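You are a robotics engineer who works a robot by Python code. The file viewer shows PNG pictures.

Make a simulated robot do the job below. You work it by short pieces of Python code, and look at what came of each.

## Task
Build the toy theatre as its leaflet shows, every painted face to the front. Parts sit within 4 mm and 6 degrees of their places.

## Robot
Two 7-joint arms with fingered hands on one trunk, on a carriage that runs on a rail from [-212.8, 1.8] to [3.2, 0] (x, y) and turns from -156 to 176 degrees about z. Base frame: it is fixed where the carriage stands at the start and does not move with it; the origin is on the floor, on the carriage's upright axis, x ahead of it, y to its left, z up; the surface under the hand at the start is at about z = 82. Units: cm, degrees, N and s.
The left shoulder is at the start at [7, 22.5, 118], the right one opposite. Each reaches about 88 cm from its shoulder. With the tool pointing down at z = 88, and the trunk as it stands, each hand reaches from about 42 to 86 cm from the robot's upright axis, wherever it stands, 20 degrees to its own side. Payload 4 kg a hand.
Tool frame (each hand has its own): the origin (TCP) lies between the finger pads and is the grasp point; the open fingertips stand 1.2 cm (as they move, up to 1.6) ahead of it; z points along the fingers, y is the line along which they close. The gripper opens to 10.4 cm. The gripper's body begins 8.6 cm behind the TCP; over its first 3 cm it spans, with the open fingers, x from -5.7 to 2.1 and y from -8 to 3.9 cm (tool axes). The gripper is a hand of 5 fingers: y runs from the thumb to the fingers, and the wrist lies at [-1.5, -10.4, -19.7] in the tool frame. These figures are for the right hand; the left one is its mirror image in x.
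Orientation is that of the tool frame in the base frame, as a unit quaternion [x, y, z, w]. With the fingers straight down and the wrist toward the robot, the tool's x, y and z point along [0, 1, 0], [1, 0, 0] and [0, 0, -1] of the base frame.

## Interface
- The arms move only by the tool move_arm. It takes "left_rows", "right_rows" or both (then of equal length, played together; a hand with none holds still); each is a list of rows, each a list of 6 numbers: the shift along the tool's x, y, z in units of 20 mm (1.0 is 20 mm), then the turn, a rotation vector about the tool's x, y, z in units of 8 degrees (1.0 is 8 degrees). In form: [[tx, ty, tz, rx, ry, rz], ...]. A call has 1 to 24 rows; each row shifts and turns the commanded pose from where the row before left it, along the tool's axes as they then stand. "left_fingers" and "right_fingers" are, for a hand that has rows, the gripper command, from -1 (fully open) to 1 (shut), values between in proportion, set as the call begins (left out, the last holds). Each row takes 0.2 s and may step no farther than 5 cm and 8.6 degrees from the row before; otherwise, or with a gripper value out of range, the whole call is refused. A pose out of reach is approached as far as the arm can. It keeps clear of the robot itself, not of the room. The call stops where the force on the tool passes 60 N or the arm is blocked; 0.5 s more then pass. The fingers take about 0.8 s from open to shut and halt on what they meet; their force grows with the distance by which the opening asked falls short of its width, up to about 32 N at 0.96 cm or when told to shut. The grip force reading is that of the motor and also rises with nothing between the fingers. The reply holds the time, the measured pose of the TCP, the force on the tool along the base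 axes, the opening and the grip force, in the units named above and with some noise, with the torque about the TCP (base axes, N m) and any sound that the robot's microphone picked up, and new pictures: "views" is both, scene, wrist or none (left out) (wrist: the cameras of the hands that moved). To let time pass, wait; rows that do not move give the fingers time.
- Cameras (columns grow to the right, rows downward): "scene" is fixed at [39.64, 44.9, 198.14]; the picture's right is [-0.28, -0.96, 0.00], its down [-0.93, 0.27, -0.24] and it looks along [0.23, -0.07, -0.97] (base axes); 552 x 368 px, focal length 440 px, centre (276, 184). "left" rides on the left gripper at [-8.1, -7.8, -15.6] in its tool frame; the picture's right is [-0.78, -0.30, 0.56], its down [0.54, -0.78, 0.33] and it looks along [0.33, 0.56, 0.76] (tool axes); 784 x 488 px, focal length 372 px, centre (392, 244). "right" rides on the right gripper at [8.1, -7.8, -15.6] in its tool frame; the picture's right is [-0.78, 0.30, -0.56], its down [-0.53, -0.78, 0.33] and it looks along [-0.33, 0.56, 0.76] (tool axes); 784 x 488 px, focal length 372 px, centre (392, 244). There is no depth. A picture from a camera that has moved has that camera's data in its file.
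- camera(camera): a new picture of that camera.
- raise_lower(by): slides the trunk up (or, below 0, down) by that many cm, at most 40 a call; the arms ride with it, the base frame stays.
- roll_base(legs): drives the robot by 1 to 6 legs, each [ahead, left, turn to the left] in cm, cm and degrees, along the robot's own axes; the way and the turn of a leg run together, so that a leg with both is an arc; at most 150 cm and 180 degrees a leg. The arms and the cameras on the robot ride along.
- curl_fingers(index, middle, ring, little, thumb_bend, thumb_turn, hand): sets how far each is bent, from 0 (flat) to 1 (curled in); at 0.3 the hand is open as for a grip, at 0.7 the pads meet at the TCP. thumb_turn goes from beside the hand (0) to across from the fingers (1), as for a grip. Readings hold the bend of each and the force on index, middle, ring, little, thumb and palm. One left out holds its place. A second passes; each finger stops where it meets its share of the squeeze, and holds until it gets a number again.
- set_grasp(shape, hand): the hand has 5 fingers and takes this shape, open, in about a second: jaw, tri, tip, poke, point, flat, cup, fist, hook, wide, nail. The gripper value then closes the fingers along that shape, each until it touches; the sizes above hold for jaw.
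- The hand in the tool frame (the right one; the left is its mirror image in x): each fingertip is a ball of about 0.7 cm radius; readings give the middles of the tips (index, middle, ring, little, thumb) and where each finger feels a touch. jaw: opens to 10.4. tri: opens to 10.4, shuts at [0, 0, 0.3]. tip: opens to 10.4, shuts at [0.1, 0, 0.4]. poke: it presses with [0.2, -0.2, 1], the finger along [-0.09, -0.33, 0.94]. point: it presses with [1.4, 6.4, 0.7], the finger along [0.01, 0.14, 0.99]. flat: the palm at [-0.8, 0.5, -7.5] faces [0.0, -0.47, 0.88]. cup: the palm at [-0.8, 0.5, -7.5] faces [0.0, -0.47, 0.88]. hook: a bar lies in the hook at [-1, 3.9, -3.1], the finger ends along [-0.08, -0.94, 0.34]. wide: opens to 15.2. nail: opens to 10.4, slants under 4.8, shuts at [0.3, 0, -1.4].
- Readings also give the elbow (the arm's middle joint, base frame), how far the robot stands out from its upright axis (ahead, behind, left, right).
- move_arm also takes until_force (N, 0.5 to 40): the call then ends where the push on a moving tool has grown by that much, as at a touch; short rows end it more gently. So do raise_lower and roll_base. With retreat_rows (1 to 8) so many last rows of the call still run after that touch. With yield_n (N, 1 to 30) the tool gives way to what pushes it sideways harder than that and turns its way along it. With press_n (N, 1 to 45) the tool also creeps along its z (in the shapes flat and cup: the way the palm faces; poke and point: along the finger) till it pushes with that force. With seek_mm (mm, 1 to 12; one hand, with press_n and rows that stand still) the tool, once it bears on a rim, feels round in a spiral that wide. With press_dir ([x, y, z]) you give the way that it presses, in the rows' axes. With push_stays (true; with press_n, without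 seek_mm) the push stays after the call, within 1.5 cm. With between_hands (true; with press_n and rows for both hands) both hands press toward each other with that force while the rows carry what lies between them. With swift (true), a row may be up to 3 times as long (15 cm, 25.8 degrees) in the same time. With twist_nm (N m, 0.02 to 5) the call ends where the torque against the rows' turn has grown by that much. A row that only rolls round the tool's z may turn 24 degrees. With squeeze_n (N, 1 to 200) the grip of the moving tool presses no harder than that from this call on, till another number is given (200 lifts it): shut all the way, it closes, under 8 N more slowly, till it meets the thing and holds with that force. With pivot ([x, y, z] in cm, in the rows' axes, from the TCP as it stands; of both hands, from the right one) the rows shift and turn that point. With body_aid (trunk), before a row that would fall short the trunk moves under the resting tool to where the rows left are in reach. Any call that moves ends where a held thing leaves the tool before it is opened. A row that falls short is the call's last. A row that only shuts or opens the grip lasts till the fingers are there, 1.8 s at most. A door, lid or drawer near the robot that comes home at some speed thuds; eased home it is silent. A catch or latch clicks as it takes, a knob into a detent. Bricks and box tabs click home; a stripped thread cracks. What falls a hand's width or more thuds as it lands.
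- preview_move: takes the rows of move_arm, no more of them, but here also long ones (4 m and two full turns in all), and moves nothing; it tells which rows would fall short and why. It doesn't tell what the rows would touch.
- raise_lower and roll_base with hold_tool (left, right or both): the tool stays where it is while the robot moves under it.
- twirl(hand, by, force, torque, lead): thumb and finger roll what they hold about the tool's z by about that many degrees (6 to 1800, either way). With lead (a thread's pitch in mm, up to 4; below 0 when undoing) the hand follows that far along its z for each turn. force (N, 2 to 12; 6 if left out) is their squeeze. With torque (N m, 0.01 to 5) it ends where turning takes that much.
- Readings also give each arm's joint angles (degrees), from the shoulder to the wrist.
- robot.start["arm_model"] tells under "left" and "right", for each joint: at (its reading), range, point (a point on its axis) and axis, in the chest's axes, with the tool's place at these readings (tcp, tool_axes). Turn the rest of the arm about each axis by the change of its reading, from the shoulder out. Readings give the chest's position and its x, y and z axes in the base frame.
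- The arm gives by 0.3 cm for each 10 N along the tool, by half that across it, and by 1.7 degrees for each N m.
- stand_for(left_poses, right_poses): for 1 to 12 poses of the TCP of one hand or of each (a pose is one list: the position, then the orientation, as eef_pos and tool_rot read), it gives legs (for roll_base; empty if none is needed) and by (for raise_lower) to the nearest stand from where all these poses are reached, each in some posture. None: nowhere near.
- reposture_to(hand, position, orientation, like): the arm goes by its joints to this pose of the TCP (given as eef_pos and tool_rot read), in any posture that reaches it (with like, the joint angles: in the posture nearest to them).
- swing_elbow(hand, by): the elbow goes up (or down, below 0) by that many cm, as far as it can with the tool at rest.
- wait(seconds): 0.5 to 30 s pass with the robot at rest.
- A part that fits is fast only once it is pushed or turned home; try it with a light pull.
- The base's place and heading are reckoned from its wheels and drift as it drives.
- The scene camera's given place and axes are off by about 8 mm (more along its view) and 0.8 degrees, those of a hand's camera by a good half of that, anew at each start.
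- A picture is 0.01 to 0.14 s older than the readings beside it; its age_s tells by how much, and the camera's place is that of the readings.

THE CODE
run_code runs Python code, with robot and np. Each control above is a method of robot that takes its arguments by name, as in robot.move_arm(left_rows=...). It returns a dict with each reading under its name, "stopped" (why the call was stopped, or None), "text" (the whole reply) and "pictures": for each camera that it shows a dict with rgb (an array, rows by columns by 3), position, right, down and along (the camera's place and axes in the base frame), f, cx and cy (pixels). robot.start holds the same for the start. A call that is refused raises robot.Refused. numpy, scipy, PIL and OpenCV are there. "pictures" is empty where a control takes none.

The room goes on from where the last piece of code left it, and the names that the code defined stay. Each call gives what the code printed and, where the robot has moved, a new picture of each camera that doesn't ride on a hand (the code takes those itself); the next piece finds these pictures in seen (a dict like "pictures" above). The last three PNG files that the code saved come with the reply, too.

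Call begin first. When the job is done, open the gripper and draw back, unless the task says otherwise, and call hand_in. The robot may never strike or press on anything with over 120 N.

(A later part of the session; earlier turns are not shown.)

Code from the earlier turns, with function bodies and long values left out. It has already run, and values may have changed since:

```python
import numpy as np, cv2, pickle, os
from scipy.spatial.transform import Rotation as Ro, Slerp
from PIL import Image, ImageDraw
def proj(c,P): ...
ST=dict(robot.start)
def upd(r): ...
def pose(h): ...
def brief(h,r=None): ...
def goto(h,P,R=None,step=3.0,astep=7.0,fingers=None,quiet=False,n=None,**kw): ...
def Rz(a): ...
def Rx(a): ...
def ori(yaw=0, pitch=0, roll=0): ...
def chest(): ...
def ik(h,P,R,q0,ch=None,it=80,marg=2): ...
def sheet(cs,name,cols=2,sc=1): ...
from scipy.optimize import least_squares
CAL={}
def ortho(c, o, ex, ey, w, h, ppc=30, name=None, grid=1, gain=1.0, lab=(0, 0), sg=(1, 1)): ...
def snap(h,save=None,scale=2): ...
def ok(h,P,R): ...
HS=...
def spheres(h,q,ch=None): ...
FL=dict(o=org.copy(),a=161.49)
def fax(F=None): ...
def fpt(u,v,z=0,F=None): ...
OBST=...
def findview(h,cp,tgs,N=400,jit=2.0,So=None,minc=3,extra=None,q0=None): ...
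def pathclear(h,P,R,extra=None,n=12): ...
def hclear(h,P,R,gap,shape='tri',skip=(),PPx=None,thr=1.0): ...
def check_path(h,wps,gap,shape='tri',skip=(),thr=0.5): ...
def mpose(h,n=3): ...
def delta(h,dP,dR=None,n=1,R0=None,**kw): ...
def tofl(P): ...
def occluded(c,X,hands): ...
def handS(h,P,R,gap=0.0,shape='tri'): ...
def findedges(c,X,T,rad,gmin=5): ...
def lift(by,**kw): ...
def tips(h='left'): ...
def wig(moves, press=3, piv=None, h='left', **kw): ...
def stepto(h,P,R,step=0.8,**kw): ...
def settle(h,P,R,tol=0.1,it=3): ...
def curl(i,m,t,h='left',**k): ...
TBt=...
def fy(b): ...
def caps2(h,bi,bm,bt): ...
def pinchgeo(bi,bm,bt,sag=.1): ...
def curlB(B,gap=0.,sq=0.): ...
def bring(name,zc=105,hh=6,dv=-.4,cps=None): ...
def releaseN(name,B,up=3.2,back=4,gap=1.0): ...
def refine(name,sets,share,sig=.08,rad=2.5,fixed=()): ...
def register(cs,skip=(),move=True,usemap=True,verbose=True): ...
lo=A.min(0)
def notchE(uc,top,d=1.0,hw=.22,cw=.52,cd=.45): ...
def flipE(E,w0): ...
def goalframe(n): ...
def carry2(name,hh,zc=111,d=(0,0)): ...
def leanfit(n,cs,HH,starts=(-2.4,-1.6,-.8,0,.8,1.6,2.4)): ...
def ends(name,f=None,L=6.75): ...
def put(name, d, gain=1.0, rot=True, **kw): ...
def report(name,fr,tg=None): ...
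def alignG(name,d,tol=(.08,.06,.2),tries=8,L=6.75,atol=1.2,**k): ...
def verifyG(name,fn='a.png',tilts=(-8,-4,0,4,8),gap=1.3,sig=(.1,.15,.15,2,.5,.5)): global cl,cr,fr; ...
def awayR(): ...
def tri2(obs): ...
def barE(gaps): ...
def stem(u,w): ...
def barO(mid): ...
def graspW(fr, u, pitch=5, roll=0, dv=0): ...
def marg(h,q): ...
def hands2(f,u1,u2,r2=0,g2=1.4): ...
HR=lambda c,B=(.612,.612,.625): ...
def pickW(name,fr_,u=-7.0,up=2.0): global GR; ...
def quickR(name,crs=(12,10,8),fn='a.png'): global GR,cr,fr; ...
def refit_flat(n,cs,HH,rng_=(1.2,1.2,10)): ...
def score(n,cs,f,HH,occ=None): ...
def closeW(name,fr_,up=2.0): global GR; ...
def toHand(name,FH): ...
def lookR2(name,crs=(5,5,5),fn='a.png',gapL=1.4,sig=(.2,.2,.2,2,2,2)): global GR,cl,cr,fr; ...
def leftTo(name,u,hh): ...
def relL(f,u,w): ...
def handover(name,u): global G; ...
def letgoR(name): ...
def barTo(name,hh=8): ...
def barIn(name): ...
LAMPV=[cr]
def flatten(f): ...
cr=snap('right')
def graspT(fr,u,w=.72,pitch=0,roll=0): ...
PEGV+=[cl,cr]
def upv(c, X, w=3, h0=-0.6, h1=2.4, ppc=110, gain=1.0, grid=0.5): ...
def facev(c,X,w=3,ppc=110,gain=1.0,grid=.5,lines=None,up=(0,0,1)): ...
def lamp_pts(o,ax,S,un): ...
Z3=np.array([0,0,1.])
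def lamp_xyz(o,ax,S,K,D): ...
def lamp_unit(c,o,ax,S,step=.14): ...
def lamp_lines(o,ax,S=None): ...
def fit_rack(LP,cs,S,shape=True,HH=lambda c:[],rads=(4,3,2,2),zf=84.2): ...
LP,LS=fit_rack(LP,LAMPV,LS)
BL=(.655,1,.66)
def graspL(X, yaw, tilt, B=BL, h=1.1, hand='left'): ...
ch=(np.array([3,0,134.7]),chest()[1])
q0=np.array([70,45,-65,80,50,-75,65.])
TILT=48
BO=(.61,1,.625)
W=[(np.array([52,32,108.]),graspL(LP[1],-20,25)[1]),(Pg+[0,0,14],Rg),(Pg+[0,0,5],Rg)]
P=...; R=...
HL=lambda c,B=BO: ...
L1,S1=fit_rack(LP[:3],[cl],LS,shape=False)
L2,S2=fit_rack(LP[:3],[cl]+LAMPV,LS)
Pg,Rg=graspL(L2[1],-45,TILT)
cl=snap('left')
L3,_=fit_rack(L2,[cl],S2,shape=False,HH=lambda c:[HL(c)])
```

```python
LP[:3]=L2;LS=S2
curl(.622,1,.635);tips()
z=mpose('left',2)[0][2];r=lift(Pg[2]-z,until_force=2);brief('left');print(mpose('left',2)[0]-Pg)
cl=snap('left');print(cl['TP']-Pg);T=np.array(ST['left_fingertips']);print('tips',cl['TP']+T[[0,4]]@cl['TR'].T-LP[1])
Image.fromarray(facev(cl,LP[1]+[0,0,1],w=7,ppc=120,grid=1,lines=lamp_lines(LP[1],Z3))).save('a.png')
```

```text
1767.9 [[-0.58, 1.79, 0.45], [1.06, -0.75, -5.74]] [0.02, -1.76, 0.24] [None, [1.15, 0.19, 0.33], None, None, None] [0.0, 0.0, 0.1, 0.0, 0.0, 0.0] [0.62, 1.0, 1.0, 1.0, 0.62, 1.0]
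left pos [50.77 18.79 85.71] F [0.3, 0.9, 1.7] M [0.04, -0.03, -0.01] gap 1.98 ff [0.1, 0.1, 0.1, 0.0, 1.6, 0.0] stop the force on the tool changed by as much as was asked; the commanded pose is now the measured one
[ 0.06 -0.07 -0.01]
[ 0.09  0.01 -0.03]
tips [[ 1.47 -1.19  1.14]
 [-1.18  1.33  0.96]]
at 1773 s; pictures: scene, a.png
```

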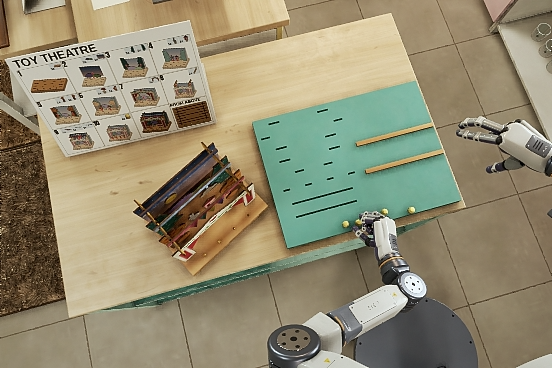

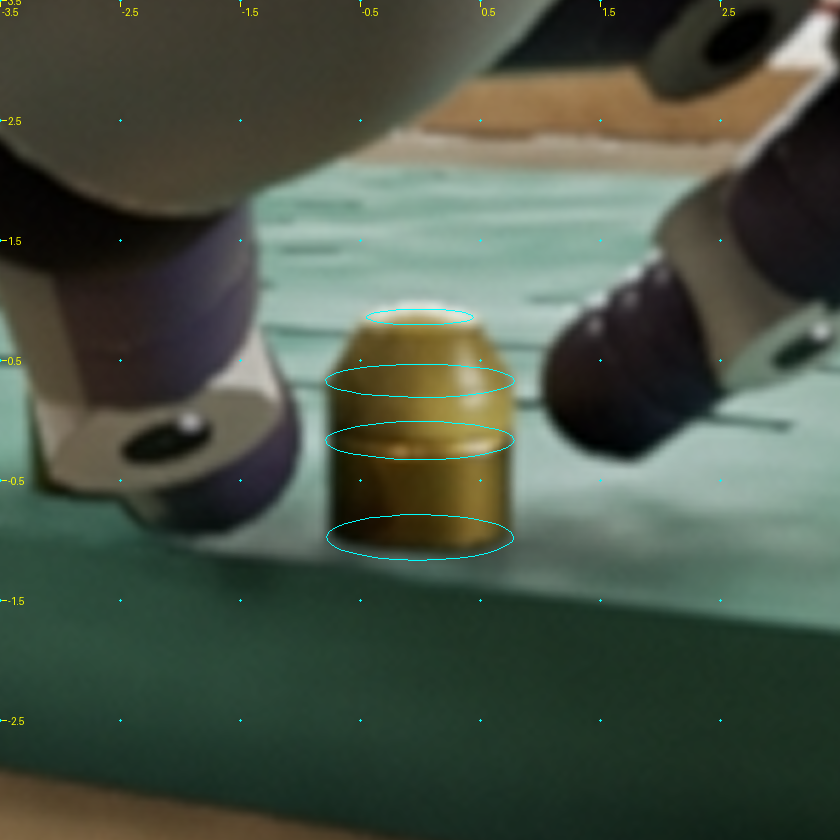

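```python
lift(.13);brief('left');print(mpose('left',2)[0]-Pg)
curl(.643,1,.648);tips()
curl(.675,1,.673);upd(robot.wait(seconds=.5));tips();brief('left')
cl=snap('left');im1=facev(cl,LP[1]+[0,0,1],w=6,ppc=110,grid=1,lines=lamp_lines(LP[1],Z3))
GL=(cl['TR'].T@(LP[1]-cl['TP']),cl['TR'].T@Z3)
if ST['left_finger forces'][4]>3:
    lift(3,until_force=4);upd(robot.wait(seconds=.5));tips()
cl=snap('left');o=cl['TP']+cl['TR']@GL[0];im2=facev(cl,o+[0,0,1],w=6,ppc=110,grid=1,lines=lamp_lines(o,cl['TR']@GL[1]))
sheet([im1,im2],'a.png')
```

```text
left pos [50.66 18.62 85.79] F [0.3, -0.6, 1.7] M [0.05, 0.01, -0.01] gap 2.22 ff [0.0, 0.0, 0.0, 0.0, 1.8, 0.0] stop None
[-0.03 -0.09  0.08]
1775.2 [[-0.64, 1.46, 0.37], [1.06, -0.75, -5.74]] [-0.06, -1.55, 0.29] [None, None, None, None, [-0.17, -2.27, 1.4]] [0.0, 0.0, 0.0, 0.1, 0.0, 0.1] [0.64, 1.0, 1.0, 1.0, 0.64, 1.0]
1776.8 [[-0.59, 1.63, 0.62], [1.06, -0.75, -5.74]] [0.01, -0.9, 0.31] [[-0.48, 1.23, 0.47], None, None, None, [-0.19, -0.4, 0.28]] [5.2, 0.0, 0.1, 0.1, 5.2, 0.0] [0.61, 1.0, 1.0, 1.0, 0.68, 1.0]
left pos [50.66 18.64 85.75] F [-0.6, -0.4, 0.6] M [-0.02, -0.06, -0.01] gap 1.12 ff [5.2, 0.0, 0.1, 0.1, 5.2, 0.0] stop None
1780.0 [[-0.59, 1.63, 0.62], [1.06, -0.75, -5.74]] [0.01, -0.9, 0.31] [[-0.45, 1.18, 0.47], None, None, None, [-0.28, -0.44, 0.28]] [5.3, 0.1, 0.0, 0.0, 5.2, 0.0] [0.61, 1.0, 1.0, 1.0, 0.68, 1.0]
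at 1780 s; pictures: scene, a.png
```

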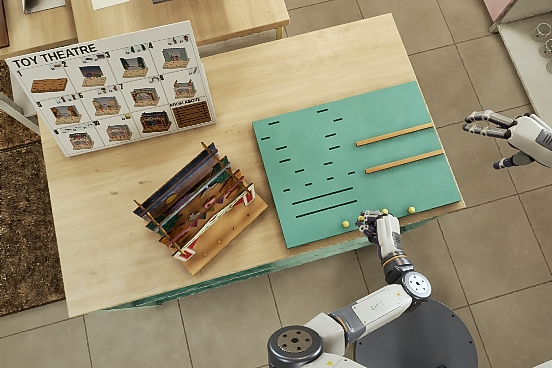

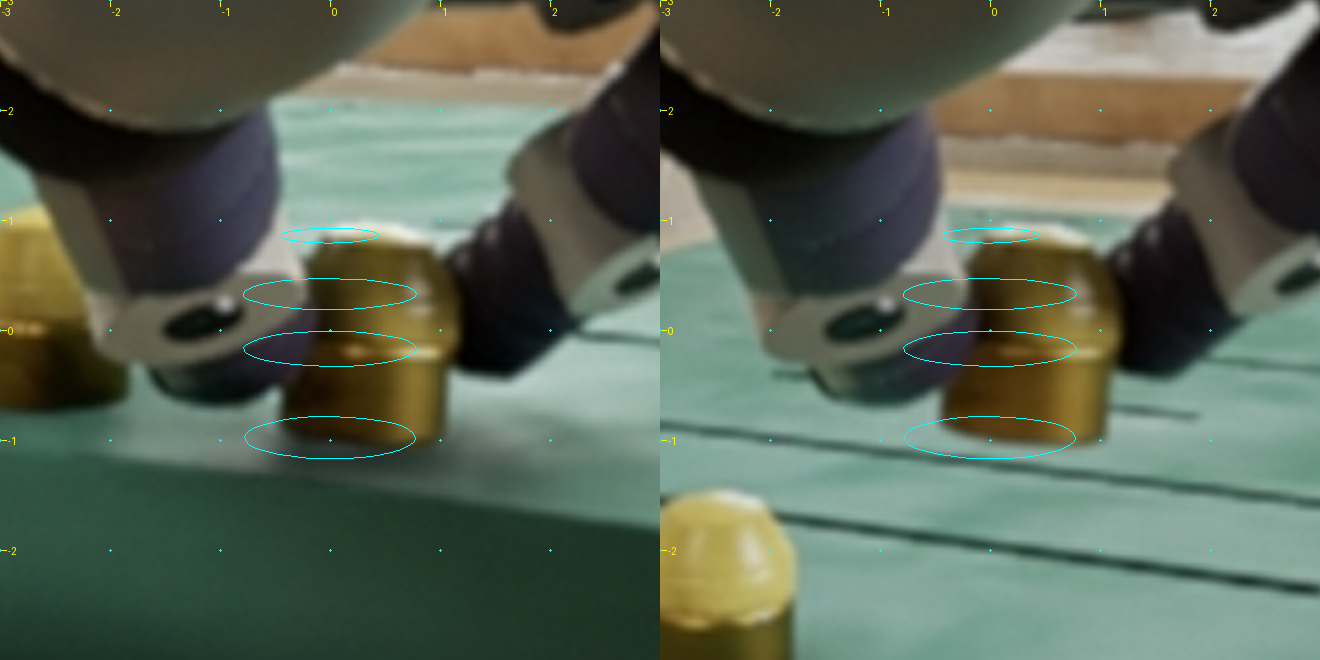

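```python
def HLc(c):
    T=np.array(ST['left_fingertips']);bi=.66-(T[0,1]-1.3)/12.6;bt=np.interp(T[4,1],TBt[:,2],TBt[:,0]);C=caps2('left',bi,1,bt);C[:,3]-=.1
    return np.c_[c['TP']+C[:,:3]@c['TR'].T,C[:,3]]
def contacts(c):
    t=ST['left_touch'];return None if t[0] is None or t[4] is None else c['TP']+c['TR']@((np.array(t[0])+t[4])/2)
def fit_lamp(cs,o,ax,HH,sig=(.3,.3,.3,8,8),rads=(5,3,2,2),occ=None,mid=None,verbose=False):
    e1=np.cross(ax,[1,0,0]);e1/=np.linalg.norm(e1);e2=np.cross(ax,e1);piv=o+ax*1.1;x=np.zeros(5)
    def mv(y):
        a=Ro.from_rotvec(np.radians(y[3]*e1+y[4]*e2)).apply(ax);return piv+y[:3]-a*1.1,a
    for rad in rads:
        o1,a1=mv(x);D=[]
        for c in cs:
            un=lamp_unit(c,o1,a1,LS,step=.1);X,T=lamp_pts(o1,a1,LS,un);q,nr,g=findedges(c,X,T,rad)
            for S in HH:
                w=S[:,:3]-c['position'];d=X-c['position'];L=np.linalg.norm(d,axis=1);d=d/L[:,None];t=d@w.T;d2=(w**2).sum(1)-t**2
                g&=~((d2<(S[:,3]+.15)**2)&(t>0)&(t<L[:,None]+.15)&(np.linalg.norm(w,axis=1)>S[:,3]+2.5)).any(1)
            if occ is not None:g&=~occ(c,X)
            D.append((c,un,q,nr,g))
        def res(y,part=False):
            o2,a2=mv(y);rr=[((proj(c,lamp_pts(o2,a2,LS,un)[0])-q)*nr).sum(1)[g]/.35 for c,un,q,nr,g in D]
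            if part:return rr
            r=np.concatenate(rr);sc=1.5 if rad<4 else 4;r=np.sign(r)*sc*np.sqrt(np.log1p((r/sc)**2))*.7
            m=[] if mid is None else ((mid-o2)-a2*((mid-o2)@a2))/.12
            return np.r_[r,y/np.array(sig),m]
        x=least_squares(res,x).x
    if verbose: print('  n',[(len(r),round(float(np.median(np.abs(r))*.35),2)) for r in res(x,True) if len(r)])
    return mv(x)
def lampnow(c): return c['TP']+c['TR']@GL[0],c['TR']@GL[1]
def lampset(c,o,a):
    global GL;GL=(c['TR'].T@(o-c['TP']),c['TR'].T@a)
def lamp_sil(c,o,a):
    X,T=lamp_pts(o,a,LS,lamp_unit(c,o,a,LS,step=.1));return [[p-t*.015,p+t*.015] for p,t in zip(X,T)]
def toolL(X,yaw):
    R0=graspL(X,yaw,TILT)[1];a=R0@GL[1];w=np.cross(a,Z3);R=Ro.from_rotvec(w/np.linalg.norm(w)*np.arcsin(np.linalg.norm(w))).as_matrix()@R0;return X-R@GL[0],R
cl=snap('left');o,a=lampnow(cl);m=contacts(cl);o=o+(m-o)-a*((m-o)@a)
o,a=fit_lamp([cl],o,a,[HLc(cl)],mid=m,verbose=True);lampset(cl,o,a);print(o,a,GL,(m-o)@a)
Image.fromarray(facev(cl,o+[0,0,1],w=5,ppc=130,grid=1,lines=lamp_sil(cl,o,a))).save('a.png')
for yaw in(-62,-55,-48):
    P,R=toolL(fpt(-7.5,-9.1),yaw);print(yaw,P,hclear('left',P,R,.6,thr=3))
```

```text
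n [(68, 0.15)]
[51.25 18.57 87.18] [ 0.05 -0.09  1.  ] (array([-1.  ,  0.16,  1.26]), array([ 0.67,  0.31, -0.68])) 1.0850400030393772
-62 [53.08 59.28 85.86] {'arch': (1.52, [4.6, 1.6, -4.3])}
-55 [53.03 59.21 85.86] {'arch': (1.64, [4.6, 1.6, -4.3])}
-48 [52.99 59.14 85.86] {'arch': (1.77, [4.6, 1.6, -4.3])}
at 1780 s; pictures: a.png
```

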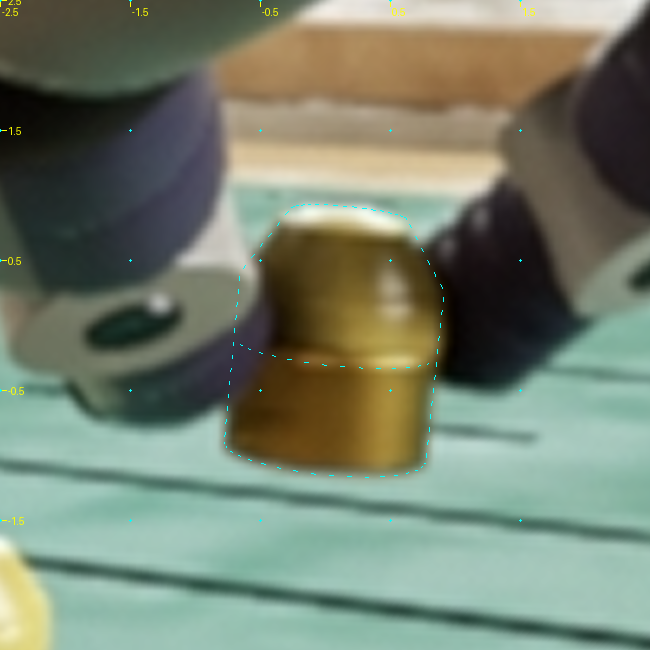

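```python
U,V=fax()
def lampTo(u,yaw=-55,hh=3):
    P,R=toolL(fpt(u,-9.1),yaw);P0,R0=pose('left')
    W=[(P0,R0),(np.r_[P0[:2],95],R0),(P-V*6+[0,0,8],R),(P+[0,0,hh],R)]
    c=check_path('left',W,.6,thr=1.0);print('close',c)
    if c:return False
    for i,(Pw,Rw) in enumerate(W[1:]):
        if not ok('left',Pw,Rw):return False
        r=goto('left',Pw,Rw,step=(1.5,2,1)[i],astep=4,quiet=True)
        if r['stopped']:print(r['stopped']);return False
    tips();print(ST['left_joint angles'],ST['left_elbow']);return True
print(OBST)
if lampTo(-7.5):
    cl=snap('left','a.png',1.5)
```

```text
{'table': ([47, -10, 70], [108, 97, 86.5]), 'leaf': ([88, 45, 80], [108, 90, 109])}
close {}
1787.7 [[-0.59, 1.63, 0.62], [1.06, -0.75, -5.74]] [0.01, -0.9, 0.31] [[-0.61, 1.22, 0.55], None, None, None, [-0.23, -0.45, 0.28]] [5.1, 0.0, 0.0, 0.0, 5.1, 0.1] [0.61, 1.0, 1.0, 1.0, 0.68, 1.0]
[42.4, 73.3, -103.6, 65.4, -109.7, -42.9, 153.6] [17.95, 54.42, 127.01]
at 1788 s; pictures: scene, a.png
```

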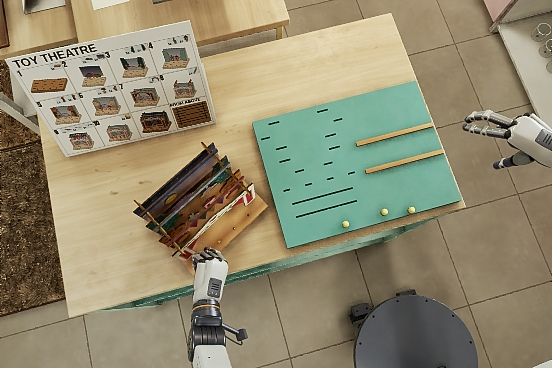

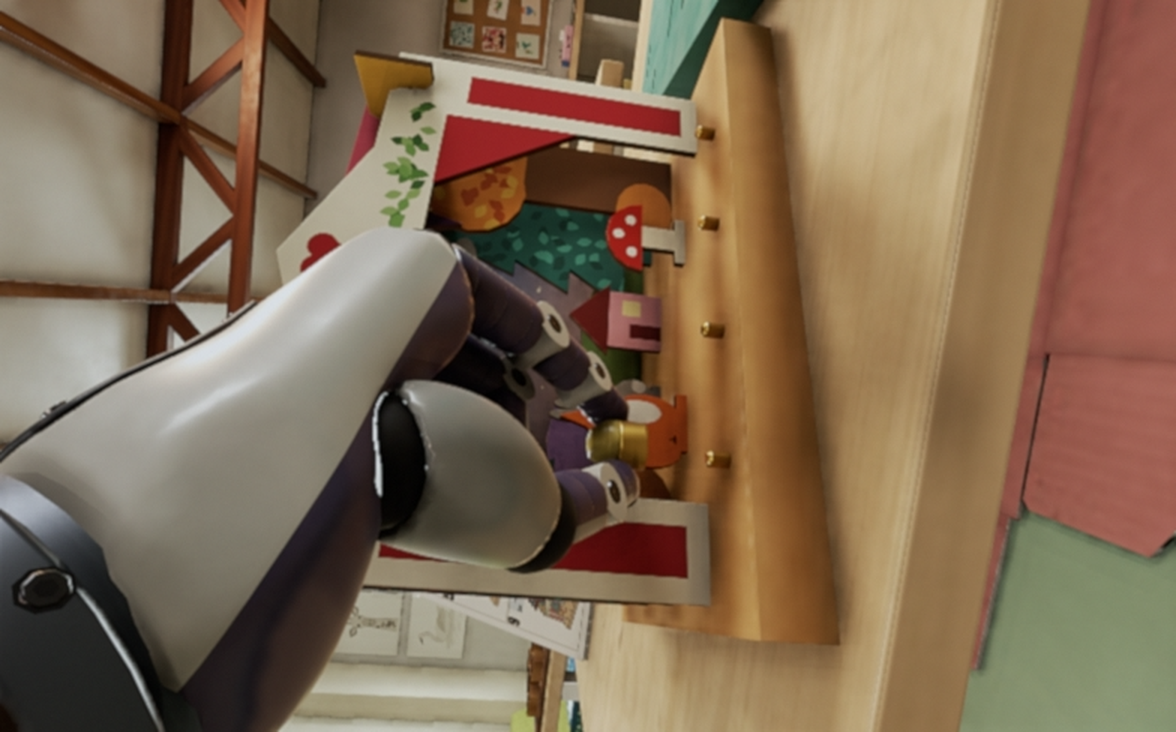

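```python
print(HS)
TG=[fpt(-7.5,-9.1,0),fpt(-7.5,-9.1,5),fpt(-2.5,-9.1,0)]
curl(.3,.3,.3,'right')
for cpf in((22,-17,8),(26,-16,10),(28,-20,12),(20,-24,8)):
    res_=findview('right',fpt(*cpf),TG,jit=2.5,minc=3)
    for k,P,R,q in res_[:3]: print(cpf,round(k,1),P,tofl(P+R@CAL['right'][0]),q.round(),round(marg('right',q)))
```

```text
[[  0.6   5.9   0.3   1. ]
 [ -4.3   5.7  -1.9   1. ]
 [ -2.8   6.    0.    1. ]
 [  0.   -6.    0.2   1. ]
 [ -1.5   4.   -7.    4. ]
 [ -1.5  -2.  -11.    5. ]
 [ -1.5 -10.4 -19.7   6.5]
 [  8.1  -7.8 -15.6   3.5]]
views 0 0
views 0 0
views 0 0
views 0 0
at 1789 s; pictures: scene
```

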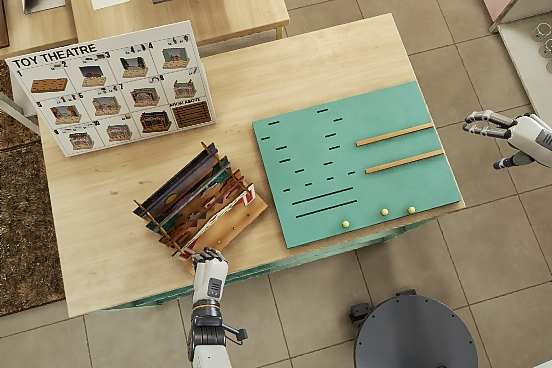

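```python
c0=chest();ql=np.array(ST['left_joint angles']);P,R=pose('left')
for zc in(128,120,112):
    ch=(np.r_[c0[0][:2],zc],c0[1]);q,e=ik('left',P,R,ql,ch);print(zc,q.round(),round(e,2),round(marg('left',q)))
    for X in (LP[0],LP[3]):
        Pg,Rg=graspL(X,-45,TILT);q,e=ik('left',Pg,Rg,[43.8,45.4,-101.9,114.3,-31.1,-77.5,58.0],ch);print('   pick',q.round(),round(e,2),round(marg('left',q)))
_chest=chest
for zc in(120,112):
    chest=lambda:(np.r_[c0[0][:2],zc],c0[1])
    So=spheres('left',ik('left',P,R,ql)[0])
    for cpf in((24,-26,10),(27,-22,12),(18,-28,8)):
        res_=findview('right',fpt(*cpf),TG,jit=2.5,minc=3,So=So,N=200)
        for k,P_,R_,q in res_[:3]: print(zc,cpf,round(k,1),P_,tofl(P_+R_@CAL['right'][0]),q.round(),round(marg('right',q)))
chest=_chest
```

```text
128 [  50.   85. -101.   80. -115.  -33.  155.] 0.0 17
   pick [  46.   51. -102.  117.  -30.  -74.   58.] 0.0 27
   pick [ 43.  22. -99. 107. -26. -91.  49.] 0.0 24
120 [  56.   95.  -96.   91. -126.  -23.  165.] 0.02 7
   pick [ 52.  57. -98. 130. -21. -77.  50.] 0.0 14
   pick [ 48.  23. -95. 119. -20. -99.  42.] 0.01 16
112 [  18.  106.  -57.   97. -122.  -24.  170.] 0.02 2
   pick [ 60.  60. -93. 139.  -9. -82.  43.] 0.0 5
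   pick [  55.   22.  -89.  128.  -11. -107.   36.] 0.0 8
views 33 26
120 (24, -26, 10) 4.0 [62.86 28.9  94.01] [ 29.68 -31.2   18.84] [ 78. -10. -93.  48. 125. -27. -64.] 13
120 (24, -26, 10) 4.6 [ 58.5   40.41 102.16] [ 24.57 -25.45   9.75] [  77.  -21. -105.   43.   30.   29.  -28.] 2
120 (24, -26, 10) 4.6 [ 59.7   38.87 102.72] [ 25.33 -26.71  11.03] [  88.  -21. -122.   50.   71.   29.  -44.] 2
views 7 2
120 (27, -22, 12) 5.2 [ 60.36  37.61 102.2 ] [ 27.77 -26.38  11.79] [  91.  -21. -126.   48.   63.   32.  -31.] 2
120 (27, -22, 12) 5.3 [ 61.27  35.94 105.53] [ 28.76 -26.93  14.5 ] [  99.  -21. -135.   52.   82.   40.  -32.] 2
views 21 13
120 (18, -28, 8) 4.4 [57.71 38.75 95.47] [ 18.3  -33.61   9.54] [  82.  -21. -120.   55.  110.   23.  -48.] 2
120 (18, -28, 8) 4.4 [57.29 39.85 99.34] [ 20.38 -30.94   8.57] [  78.  -21. -116.   47.   72.   32.  -28.] 2
120 (18, -28, 8) 4.7 [55.25 39.86 97.62] [ 18.88 -33.55   8.38] [  81.  -21. -121.   54.   89.   31.  -37.] 2
views 38 32
112 (24, -26, 10) 4.2 [59.15 36.1  98.19] [ 24.5  -31.61   8.97] [  94.  -18. -129.   55.   89.   44.   -7.] 5
112 (24, -26, 10) 4.6 [58.89 38.78 94.79] [ 24.71 -29.52  11.21] [  88.  -21. -105.   44.   -8.   24.   49.] 2
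112 (24, -26, 10) 4.7 [ 57.45  40.36 100.99] [ 25.28 -26.81  11.9 ] [ 86. -21. -98.  42.   5.  34.  19.] 2
views 12 9
112 (27, -22, 12) 3.8 [68.42 29.81 96.73] [ 32.14 -28.03  13.  ] [  95.  -14. -129.   46.   68.   32.   25.] 9
112 (27, -22, 12) 4.7 [ 60.69  39.98 104.94] [ 26.1  -23.56  12.49] [ 84. -21. -92.  38.   7.  35.   3.] 2
112 (27, -22, 12) 5.1 [ 59.88  36.64 103.06] [ 29.   -25.38  10.51] [ 100.  -21. -132.   47.   70.   49.  -20.] 2
views 12 9
112 (18, -28, 8) 4.5 [57.97 37.85 95.22] [ 18.91 -33.81   8.46] [  99.  -21. -126.   66.  131.   28.  -56.] 2
112 (18, -28, 8) 4.8 [ 57.31  38.31 100.19] [ 20.6  -32.52  10.18] [ 104.  -21. -128.   66.  117.   33.  -50.] 2
112 (18, -28, 8) 4.8 [ 54.99  43.57 101.54] [ 19.13 -28.44   9.67] [ 82. -21. -94.  57.  30.   6. -31.] 2
at 1789 s; pictures: none, as the robot has not moved
```

```python
TG=[fpt(-7.5,-9.1,0),fpt(-7.5,-9.1,6),fpt(7.5,-9.1,0),fpt(0,-17,15)]
EX=np.concatenate([spheres('left',ik('left',*toolL(fpt(u,-9.1,h),-55),ql)[0]) for u in(-7.5,7.5) for h in(3,9)])
best=[]
for cp in((50,18,104),(54,14,106),(46,20,102)):
    res_=findview('right',cp,TG,jit=2.5,minc=4,extra=EX,N=200,q0=[60,-5,-80,60,60,10,-30.])
    for k,P_,R_,q in res_[:4]: print(cp,round(k,1),P_,tofl(P_+R_@CAL['right'][0]),q.round(),round(marg('right',q)));best.append((P_,R_,q))
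```

```text
views 32 32
(50, 18, 104) 1.5 [60.26 26.58 95.  ] [ 27.84 -33.25  23.02] [ 48.  -8. -71.  46.  95. -18. -35.] 15
(50, 18, 104) 1.7 [60.64 27.09 95.51] [ 28.25 -33.08  22.78] [  57.   -7. -102.   46.   77.   14.   32.] 16
(50, 18, 104) 1.7 [61.41 28.14 95.23] [ 26.46 -32.97  21.39] [ 45. -13. -63.  41. 104. -15. -57.] 10
(50, 18, 104) 1.8 [60.7  22.91 95.95] [ 29.96 -35.02  23.72] [ 38.  -5. -54.  59.  63. -24. -18.] 18
views 107 60
(54, 14, 106) 1.7 [64.5  22.3  98.82] [ 33.8  -32.12  25.96] [ 54.  -3. -72.  48. 109. -21. -46.] 20
(54, 14, 106) 1.8 [61.32 22.85 93.22] [ 34.48 -31.44  22.84] [ 41.  -7. -58.  43. 109. -21. -29.] 16
(54, 14, 106) 1.9 [59.91 25.99 95.26] [ 31.02 -32.96  23.14] [  65.   -9. -121.   44.   71.   23.   60.] 14
(54, 14, 106) 2.0 [61.28 22.76 98.25] [ 31.42 -35.27  24.82] [ 48.   1. -71.  60.  87. -15. -27.] 24
views 17 17
(46, 20, 102) 1.3 [60.68 28.93 98.56] [ 23.48 -36.01  18.75] [ 44.  -8. -75.  54.  67.   4. -31.] 15
(46, 20, 102) 1.3 [59.96 27.14 95.5 ] [ 24.71 -36.05  19.72] [ 36.  -9. -60.  54.  68.  -7. -32.] 14
(46, 20, 102) 1.4 [60.13 28.33 96.65] [ 24.36 -36.71  16.94] [ 49.  -7. -86.  52.  68.  11. -21.] 16
(46, 20, 102) 1.8 [60.36 29.31 97.17] [ 24.91 -36.1   16.47] [  53.  -11. -100.   40.   63.   29.    8.] 12
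at 1789 s; pictures: none, as the robot has not moved
```

```python
OBSL=best[10][:2]
def obsL():
    P1,R1=OBSL
    for P,R in ((P1+[-3,-18,9],R1),(P1,R1)):
        pc=pathclear('right',P,R,None)
        if pc.min()<2.5 or not ok('right',P,R):print('path',pc);return False
        goto('right',P,R,quiet=True)
    print(ST['right_joint angles']);return True
PS=np.array([.28,.3,.55,.17,.8])
def lookL(X=None,fn='a.png',sig=(.2,.2,.2,5,5),rads=(3,2,2),reg=True):
    global cl,cr,lo,la
    upd(robot.wait(seconds=.5));cl=snap('left');cr=snap('right')
    if reg: register([cl,cr],verbose=False)
    lo,la=lampnow(cl);lo,la=fit_lamp([cl,cr],lo,la,[HLc(cl)],sig=sig,rads=rads,verbose=True);lampset(cl,lo,la)
    print('lamp',tofl(lo),'tilt u,v',np.degrees([la@U,la@V]).round(1),'GL',GL[0],GL[1])
    if fn:
        ims=[]
        for c in(cl,cr):
            L=lamp_sil(c,lo,la)
            if X is not None: L=L+lamp_lines(X,Z3,PS)[::3]
            ct=lo+la*.9 if X is None else (lo+la*1.6+X)/2;w=5 if X is None else max(4.5,(lo-X)[2]+3)
            ims.append(facev(c,ct,w=w,ppc=660/w+.001,grid=1,lines=L))
        sheet(ims,fn)
if obsL():
    lookL(fpt(-7.5,-9.1));snap('right','b.png',1.5);print(FL)
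```

```text
[60.4, -8.1, -109.3, 52.0, 97.6, 22.5, -26.9]
  n [(73, 0.39), (48, 0.41)]
lamp [-7.37 -9.4   3.18] tilt u,v [-2.   1.2] GL [-1.12  0.09  1.08] [ 0.7   0.28 -0.66]
{'o': array([65.14, 56.48, 84.39]), 'a': np.float64(27.8053536434256)}
at 1793 s; pictures: scene, a.png, b.png
```

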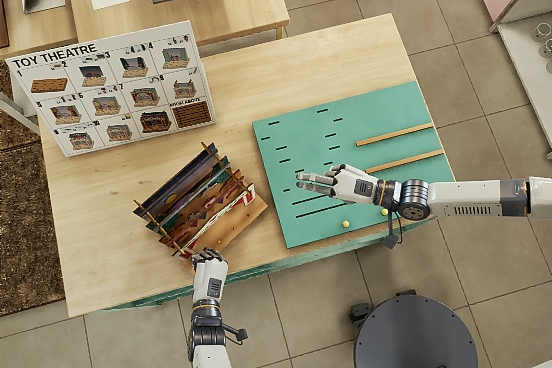

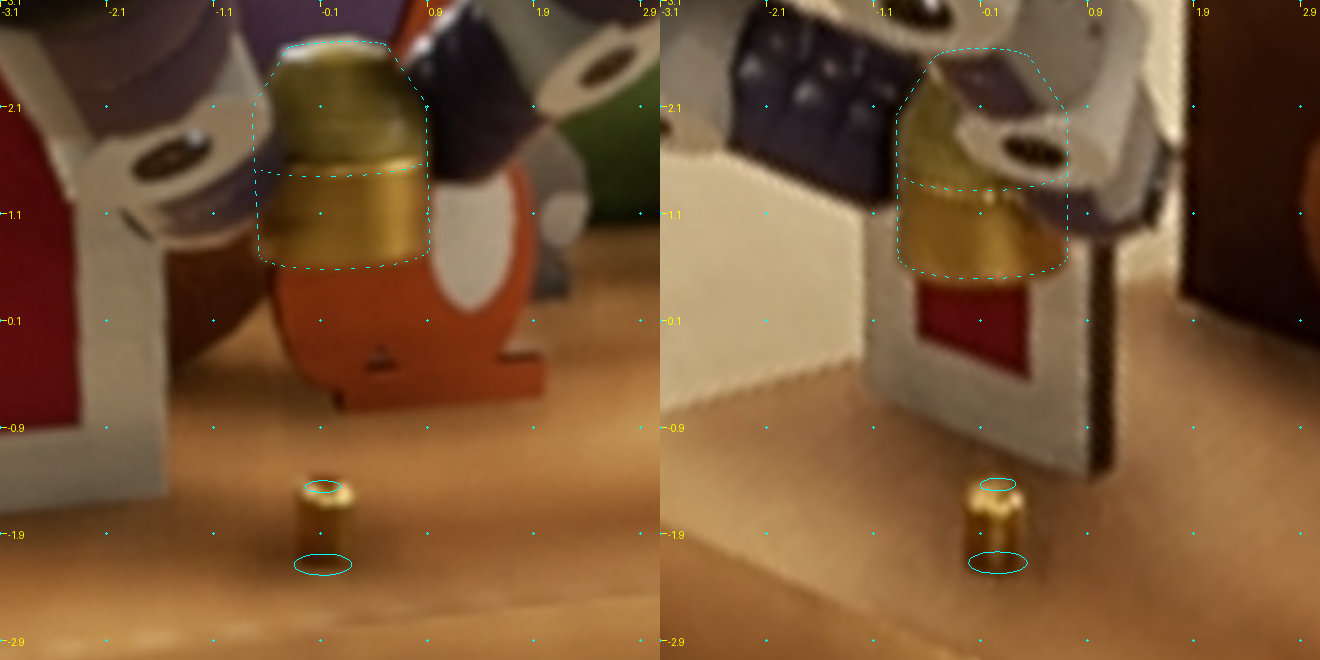

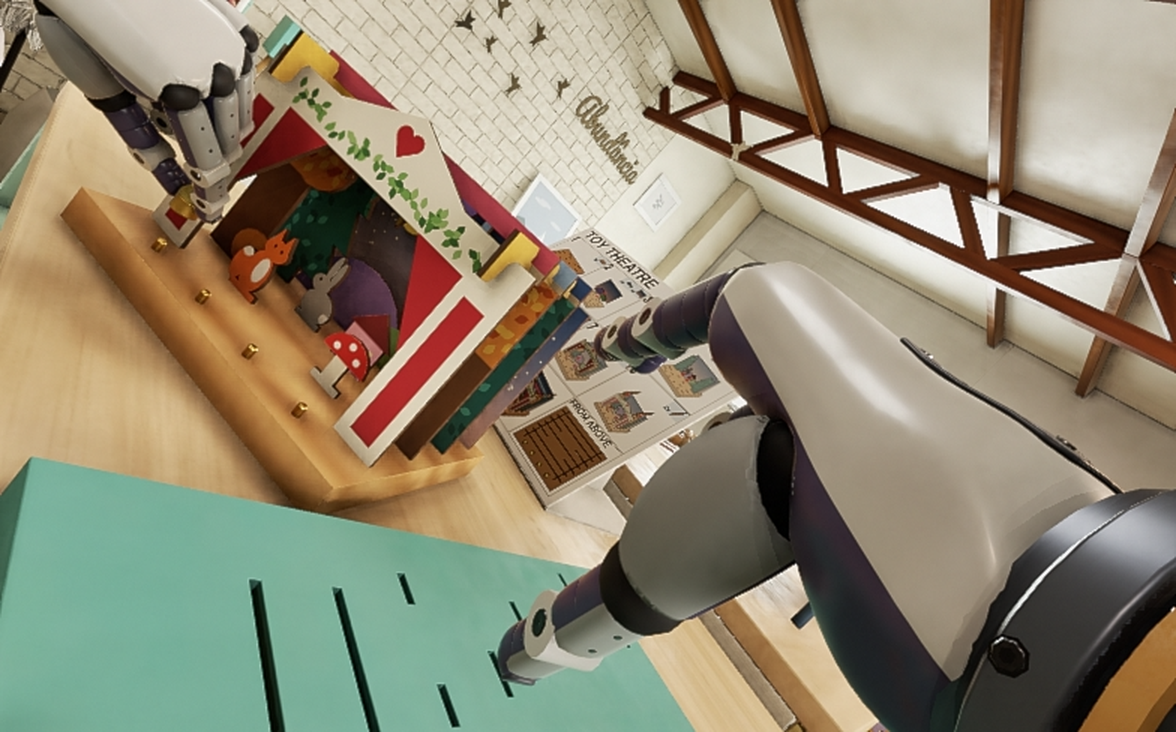

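```python
def pegoff(c,X):
    d=X-c['position'];d[2]=0;d/=np.linalg.norm(d);ex=np.cross(d,Z3)
    im=ortho(c,X-ex*.7+[0,0,.42],ex,[0,0,-1],1.4,.36,100,grid=0).astype(float).mean(0)
    g=np.linalg.norm(im[8:]-im[:-8],axis=1);s=(np.arange(len(g))+4.5)/100-.7
    sc=[(min(g[i],g[j])+.3*(g[i]+g[j]),(s[i]+s[j])/2,s[j]-s[i]) for i in range(len(g)) for j in range(i+50,min(i+61,len(g))) if abs(s[i]+s[j])<.36]
    b=max(sc);return b[1],b[2],ex
def shiftcam(c,d): c['position']=c['position']+d;c['TP']=c['TP']+d
def lookL(X=None,fn='a.png',sig=(.2,.2,.2,3,3),rads=(3,2,2),reg=True,peg=True):
    global cl,cr,lo,la
    upd(robot.wait(seconds=.5));cl=snap('left');cr=snap('right')
    if reg: register([cl,cr],verbose=False)
    po=[]
    if X is not None and peg:
        for c in(cl,cr):
            off,w,ex=pegoff(c,X);po.append((round(off,2),round(w,2)));shiftcam(c,-ex*off)
    lo,la=lampnow(cl);lo,la=fit_lamp([cl,cr],lo,la,[HLc(cl)],sig=sig,rads=rads);lampset(cl,lo,la)
    print('peg',po,'lamp',tofl(lo),'tilt u,v',np.degrees([la@U,la@V]).round(1),'GL',GL[0],GL[1])
    if fn:
        ims=[]
        for c in(cl,cr):
            L=lamp_sil(c,lo,la)
            if X is not None: L=L+lamp_lines(X,Z3,PS)[::3]
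            ct=lo+la*.9 if X is None else (lo+la*1.6+X)/2;w=5 if X is None else max(4.5,(lo-X)[2]+3)
            ims.append(facev(c,ct,w=w,ppc=660/w+.001,grid=1,lines=L))
        sheet(ims,fn)
def putL(X,gain=1.,rot=True,**kw):
    P0,R0=cl['TP'],cl['TR'];w=np.cross(la,Z3);dR=Ro.from_rotvec(w*(gain if rot else 0)).as_matrix()
    P1=lo+(X-lo)*gain+dR@(P0-lo)
    return delta('left',P1-P0,dR,n=max(3,int(np.linalg.norm(P1-P0)/.5)+1),R0=R0,**kw)
X=fpt(-7.5,-9.1)
for c in PEGV+[cl,cr]: print(c['h'],[np.round(pegoff(c,fpt(u,-9.1))[:2],2).tolist() for u in(-7.5,-2.5,2.5,7.5)])
lookL(X,fn=None);putL(X+[0,0,1.5]);lookL(X,fn=None);putL(X+[0,0,1.25],gain=.85);lookL(X)
```

```text
left [[-0.11, 0.5], [0.05, 0.5], [0.05, 0.5], [-0.07, 0.5]]
right [[0.18, 0.6], [0.18, 0.6], [-0.06, 0.56], [-0.06, 0.58]]
left [[-0.06, 0.59], [-0.15, 0.5], [-0.01, 0.5], [-0.11, 0.5]]
right [[0.18, 0.6], [0.18, 0.6], [-0.03, 0.56], [-0.05, 0.56]]
left [[-0.17, 0.5], [-0.14, 0.5], [0.01, 0.5], [-0.09, 0.5]]
right [[0.18, 0.6], [0.18, 0.6], [-0.06, 0.57], [-0.1, 0.5]]
left [[-0.04, 0.5], [0.02, 0.56], [0.04, 0.53], [0.04, 0.51]]
right [[-0.07, 0.51], [-0.04, 0.54], [-0.03, 0.56], [-0.03, 0.57]]
peg [(np.float64(-0.04), np.float64(0.5)), (np.float64(-0.01), np.float64(0.51))] lamp [-7.3  -9.37  3.18] tilt u,v [-2.6  1. ] GL [-1.1   0.12  1.12] [ 0.7   0.27 -0.66]
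peg [(np.float64(0.08), np.float64(0.52)), (np.float64(-0.03), np.float64(0.5))] lamp [-7.51 -9.15  1.38] tilt u,v [-1.8 -2.5] GL [-1.07  0.15  1.13] [ 0.68  0.23 -0.69]
peg [(np.float64(0.1), np.float64(0.53)), (np.float64(-0.03), np.float64(0.5))] lamp [-7.51 -9.    1.28] tilt u,v [0.1 0.8] GL [-1.07  0.15  1.14] [ 0.69  0.24 -0.68]
at 1796 s; pictures: scene, a.png
```

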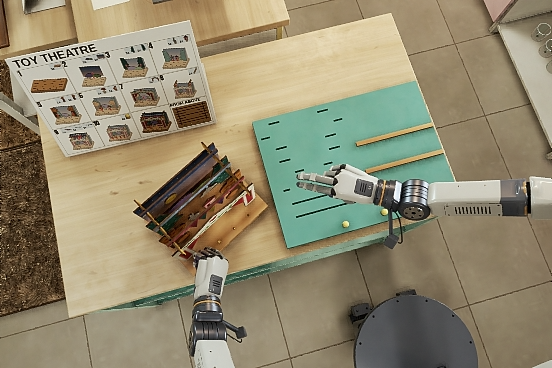

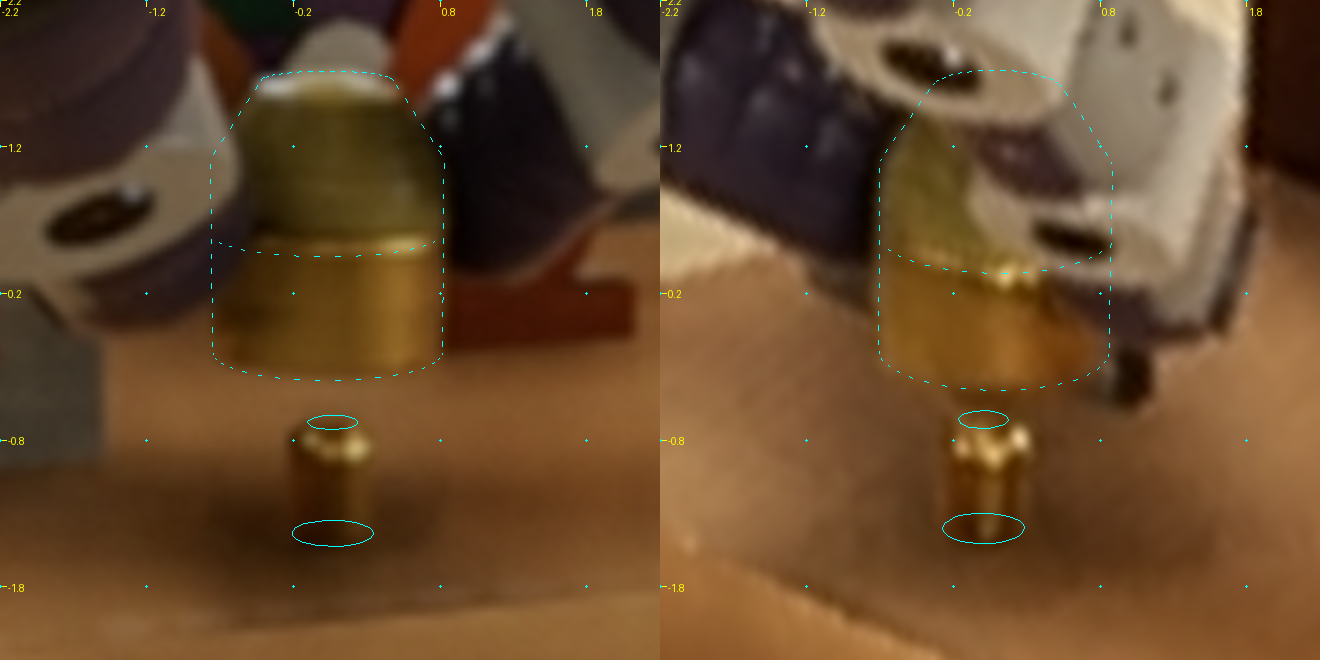

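```python
def alignL(X,h=1.2,tol=.06,tries=6):
    for i in range(tries):
        e=lo-X
        if np.hypot(e[0],e[1])<tol and abs(e[2]-h)<.25 and np.hypot(la[0],la[1])<.04:return True
        putL(X+[0,0,h],gain=.8,rot=np.hypot(la[0],la[1])>.03);lookL(X,fn=None)
    return False
if alignL(X):
    r=lift(.5-(lo-X)[2],until_force=2);brief('left');lookL(X,peg=False)
```

```text
peg [(np.float64(-0.03), np.float64(0.51)), (np.float64(-0.0), np.float64(0.5))] lamp [-7.53 -9.17  1.24] tilt u,v [1.9 1.6] GL [-1.1   0.09  1.09] [ 0.69  0.28 -0.67]
peg [(np.float64(0.1), np.float64(0.51)), (np.float64(-0.01), np.float64(0.5))] lamp [-7.61 -9.14  1.15] tilt u,v [0.2 0.4] GL [-1.1   0.11  1.1 ] [ 0.7   0.27 -0.67]
peg [(np.float64(0.01), np.float64(0.54)), (np.float64(0.01), np.float64(0.5))] lamp [-7.52 -9.04  1.27] tilt u,v [ 0.1 -0.3] GL [-1.07  0.13  1.14] [ 0.69  0.26 -0.68]
left pos [53.12 59.25 86.48] F [-0.3, -0.7, 0.3] M [0.03, 0.01, -0.01] gap 1.1 ff [5.3, 0.0, 0.1, 0.0, 5.4, 0.0] stop the force on the tool changed by as much as was asked; the commanded pose is now the measured one
peg [] lamp [-7.59 -9.19  0.75] tilt u,v [0.9 4.5] GL [-1.08  0.14  1.08] [ 0.73  0.3  -0.61]
at 1802 s; pictures: scene, a.png
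```

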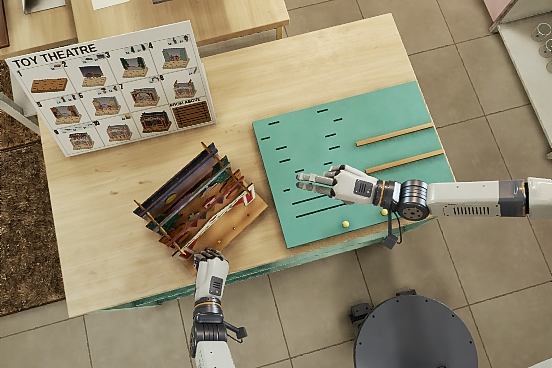

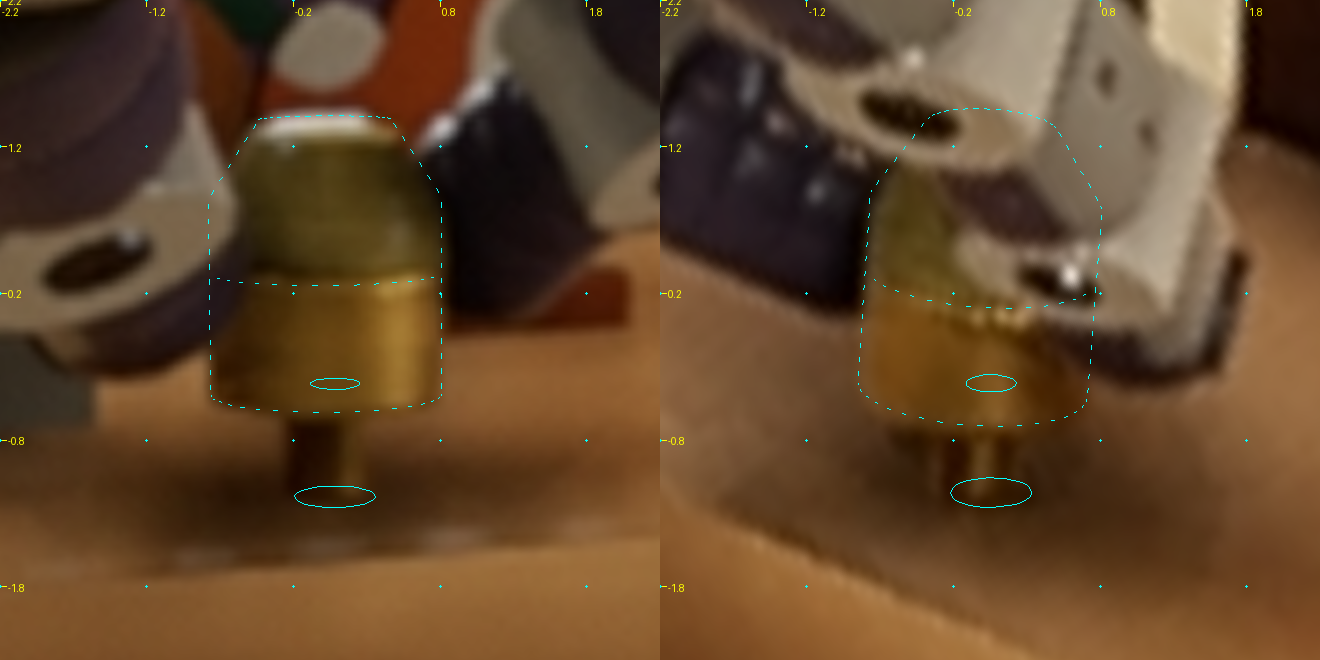

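```python
upd(robot.wait(seconds=1));print(ST.get('left_mean force'),ST['left_contact_force'])
r=lift(-.4,until_force=3);brief('left');lookL(X,peg=False);print(ST.get('left_mean force'),ST['left_contact_force'])
```

```text
[-0.16, -0.42, 0.26] [0.1, -0.5, -1.5]
left pos [53.32 59.29 86.32] F [0.2, 0.6, 1.6] M [0.0, 0.0, -0.04] gap 1.1 ff [5.4, 0.0, 0.0, 0.0, 5.5, 0.0] stop the force on the tool changed by as much as was asked; the commanded pose is now the measured one
peg [] lamp [-7.42 -9.2   0.63] tilt u,v [2.  5.5] GL [-1.08  0.11  0.95] [ 0.74  0.32 -0.6 ]
[-0.4, -0.06, 0.95] [0.3, -0.7, 1.0]
at 1805 s; pictures: scene, a.png
```

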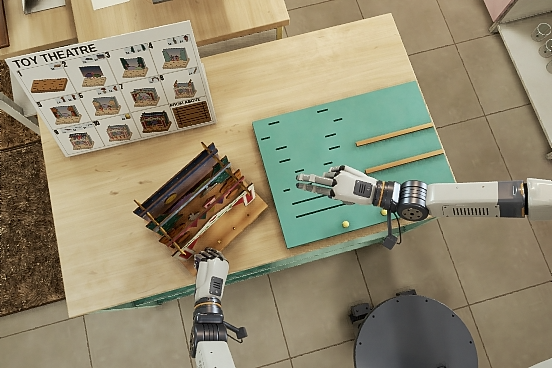

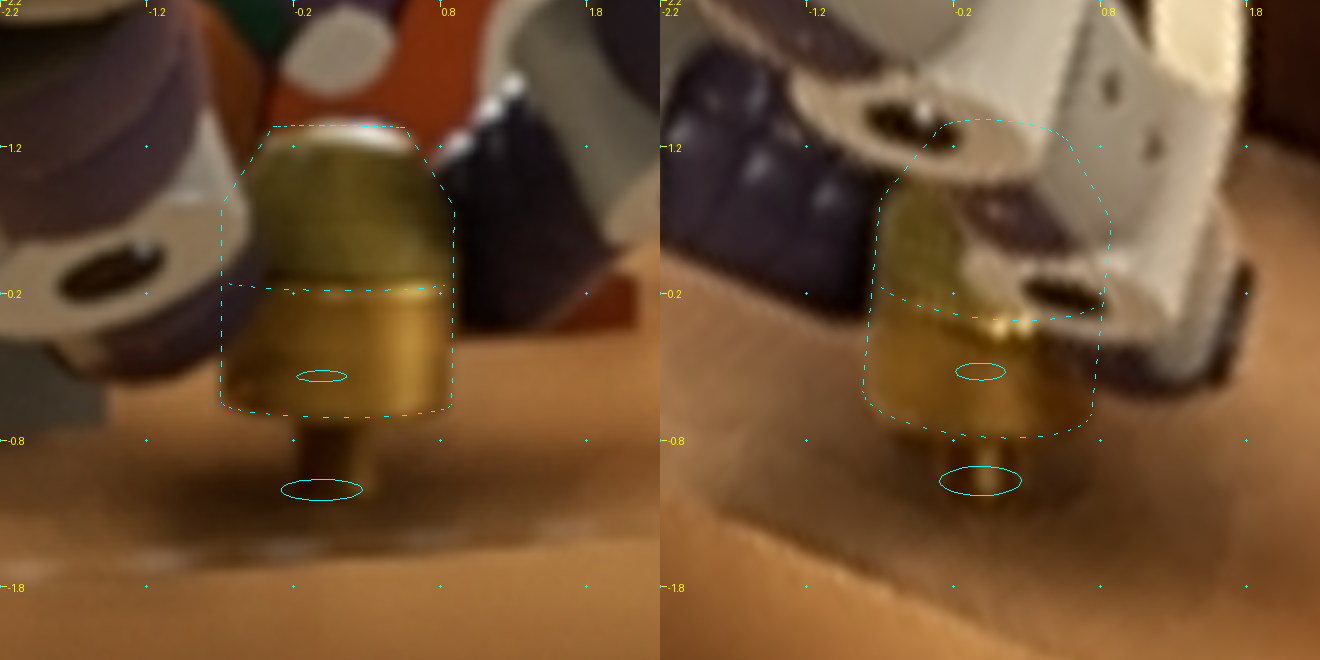

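```python
r=wig([(-.02,-.05,0,0,0,0),(-.01,-.05,0,0,0,0),(0,0,0,0,0,0),(0,0,0,0,0,0),(0,0,0,0,0,0),(0,0,0,0,0,0)],press=3);tips()
lookL(X,peg=False);print(ST.get('left_mean force'))
```

```text
moved [ 0.13 -0.25  0.06] F [0.19 0.51 2.83] M [-0.02 -0.02  0.  ] None
1806.1 [[-0.6, 1.71, 0.56], [1.06, -0.75, -5.74]] [0.02, -0.74, 0.37] [[-0.49, 1.28, 0.48], None, None, None, [-0.03, -0.43, 0.36]] [5.3, 0.0, 0.0, 0.0, 5.3, 0.1] [0.61, 1.0, 1.0, 1.0, 0.68, 1.0]
peg [] lamp [-7.43 -9.24  0.63] tilt u,v [2.7 3.4] GL [-1.    0.15  1.01] [ 0.71  0.32 -0.62]
[0.72, 0.1, 2.23]
at 1807 s; pictures: scene, a.png
```

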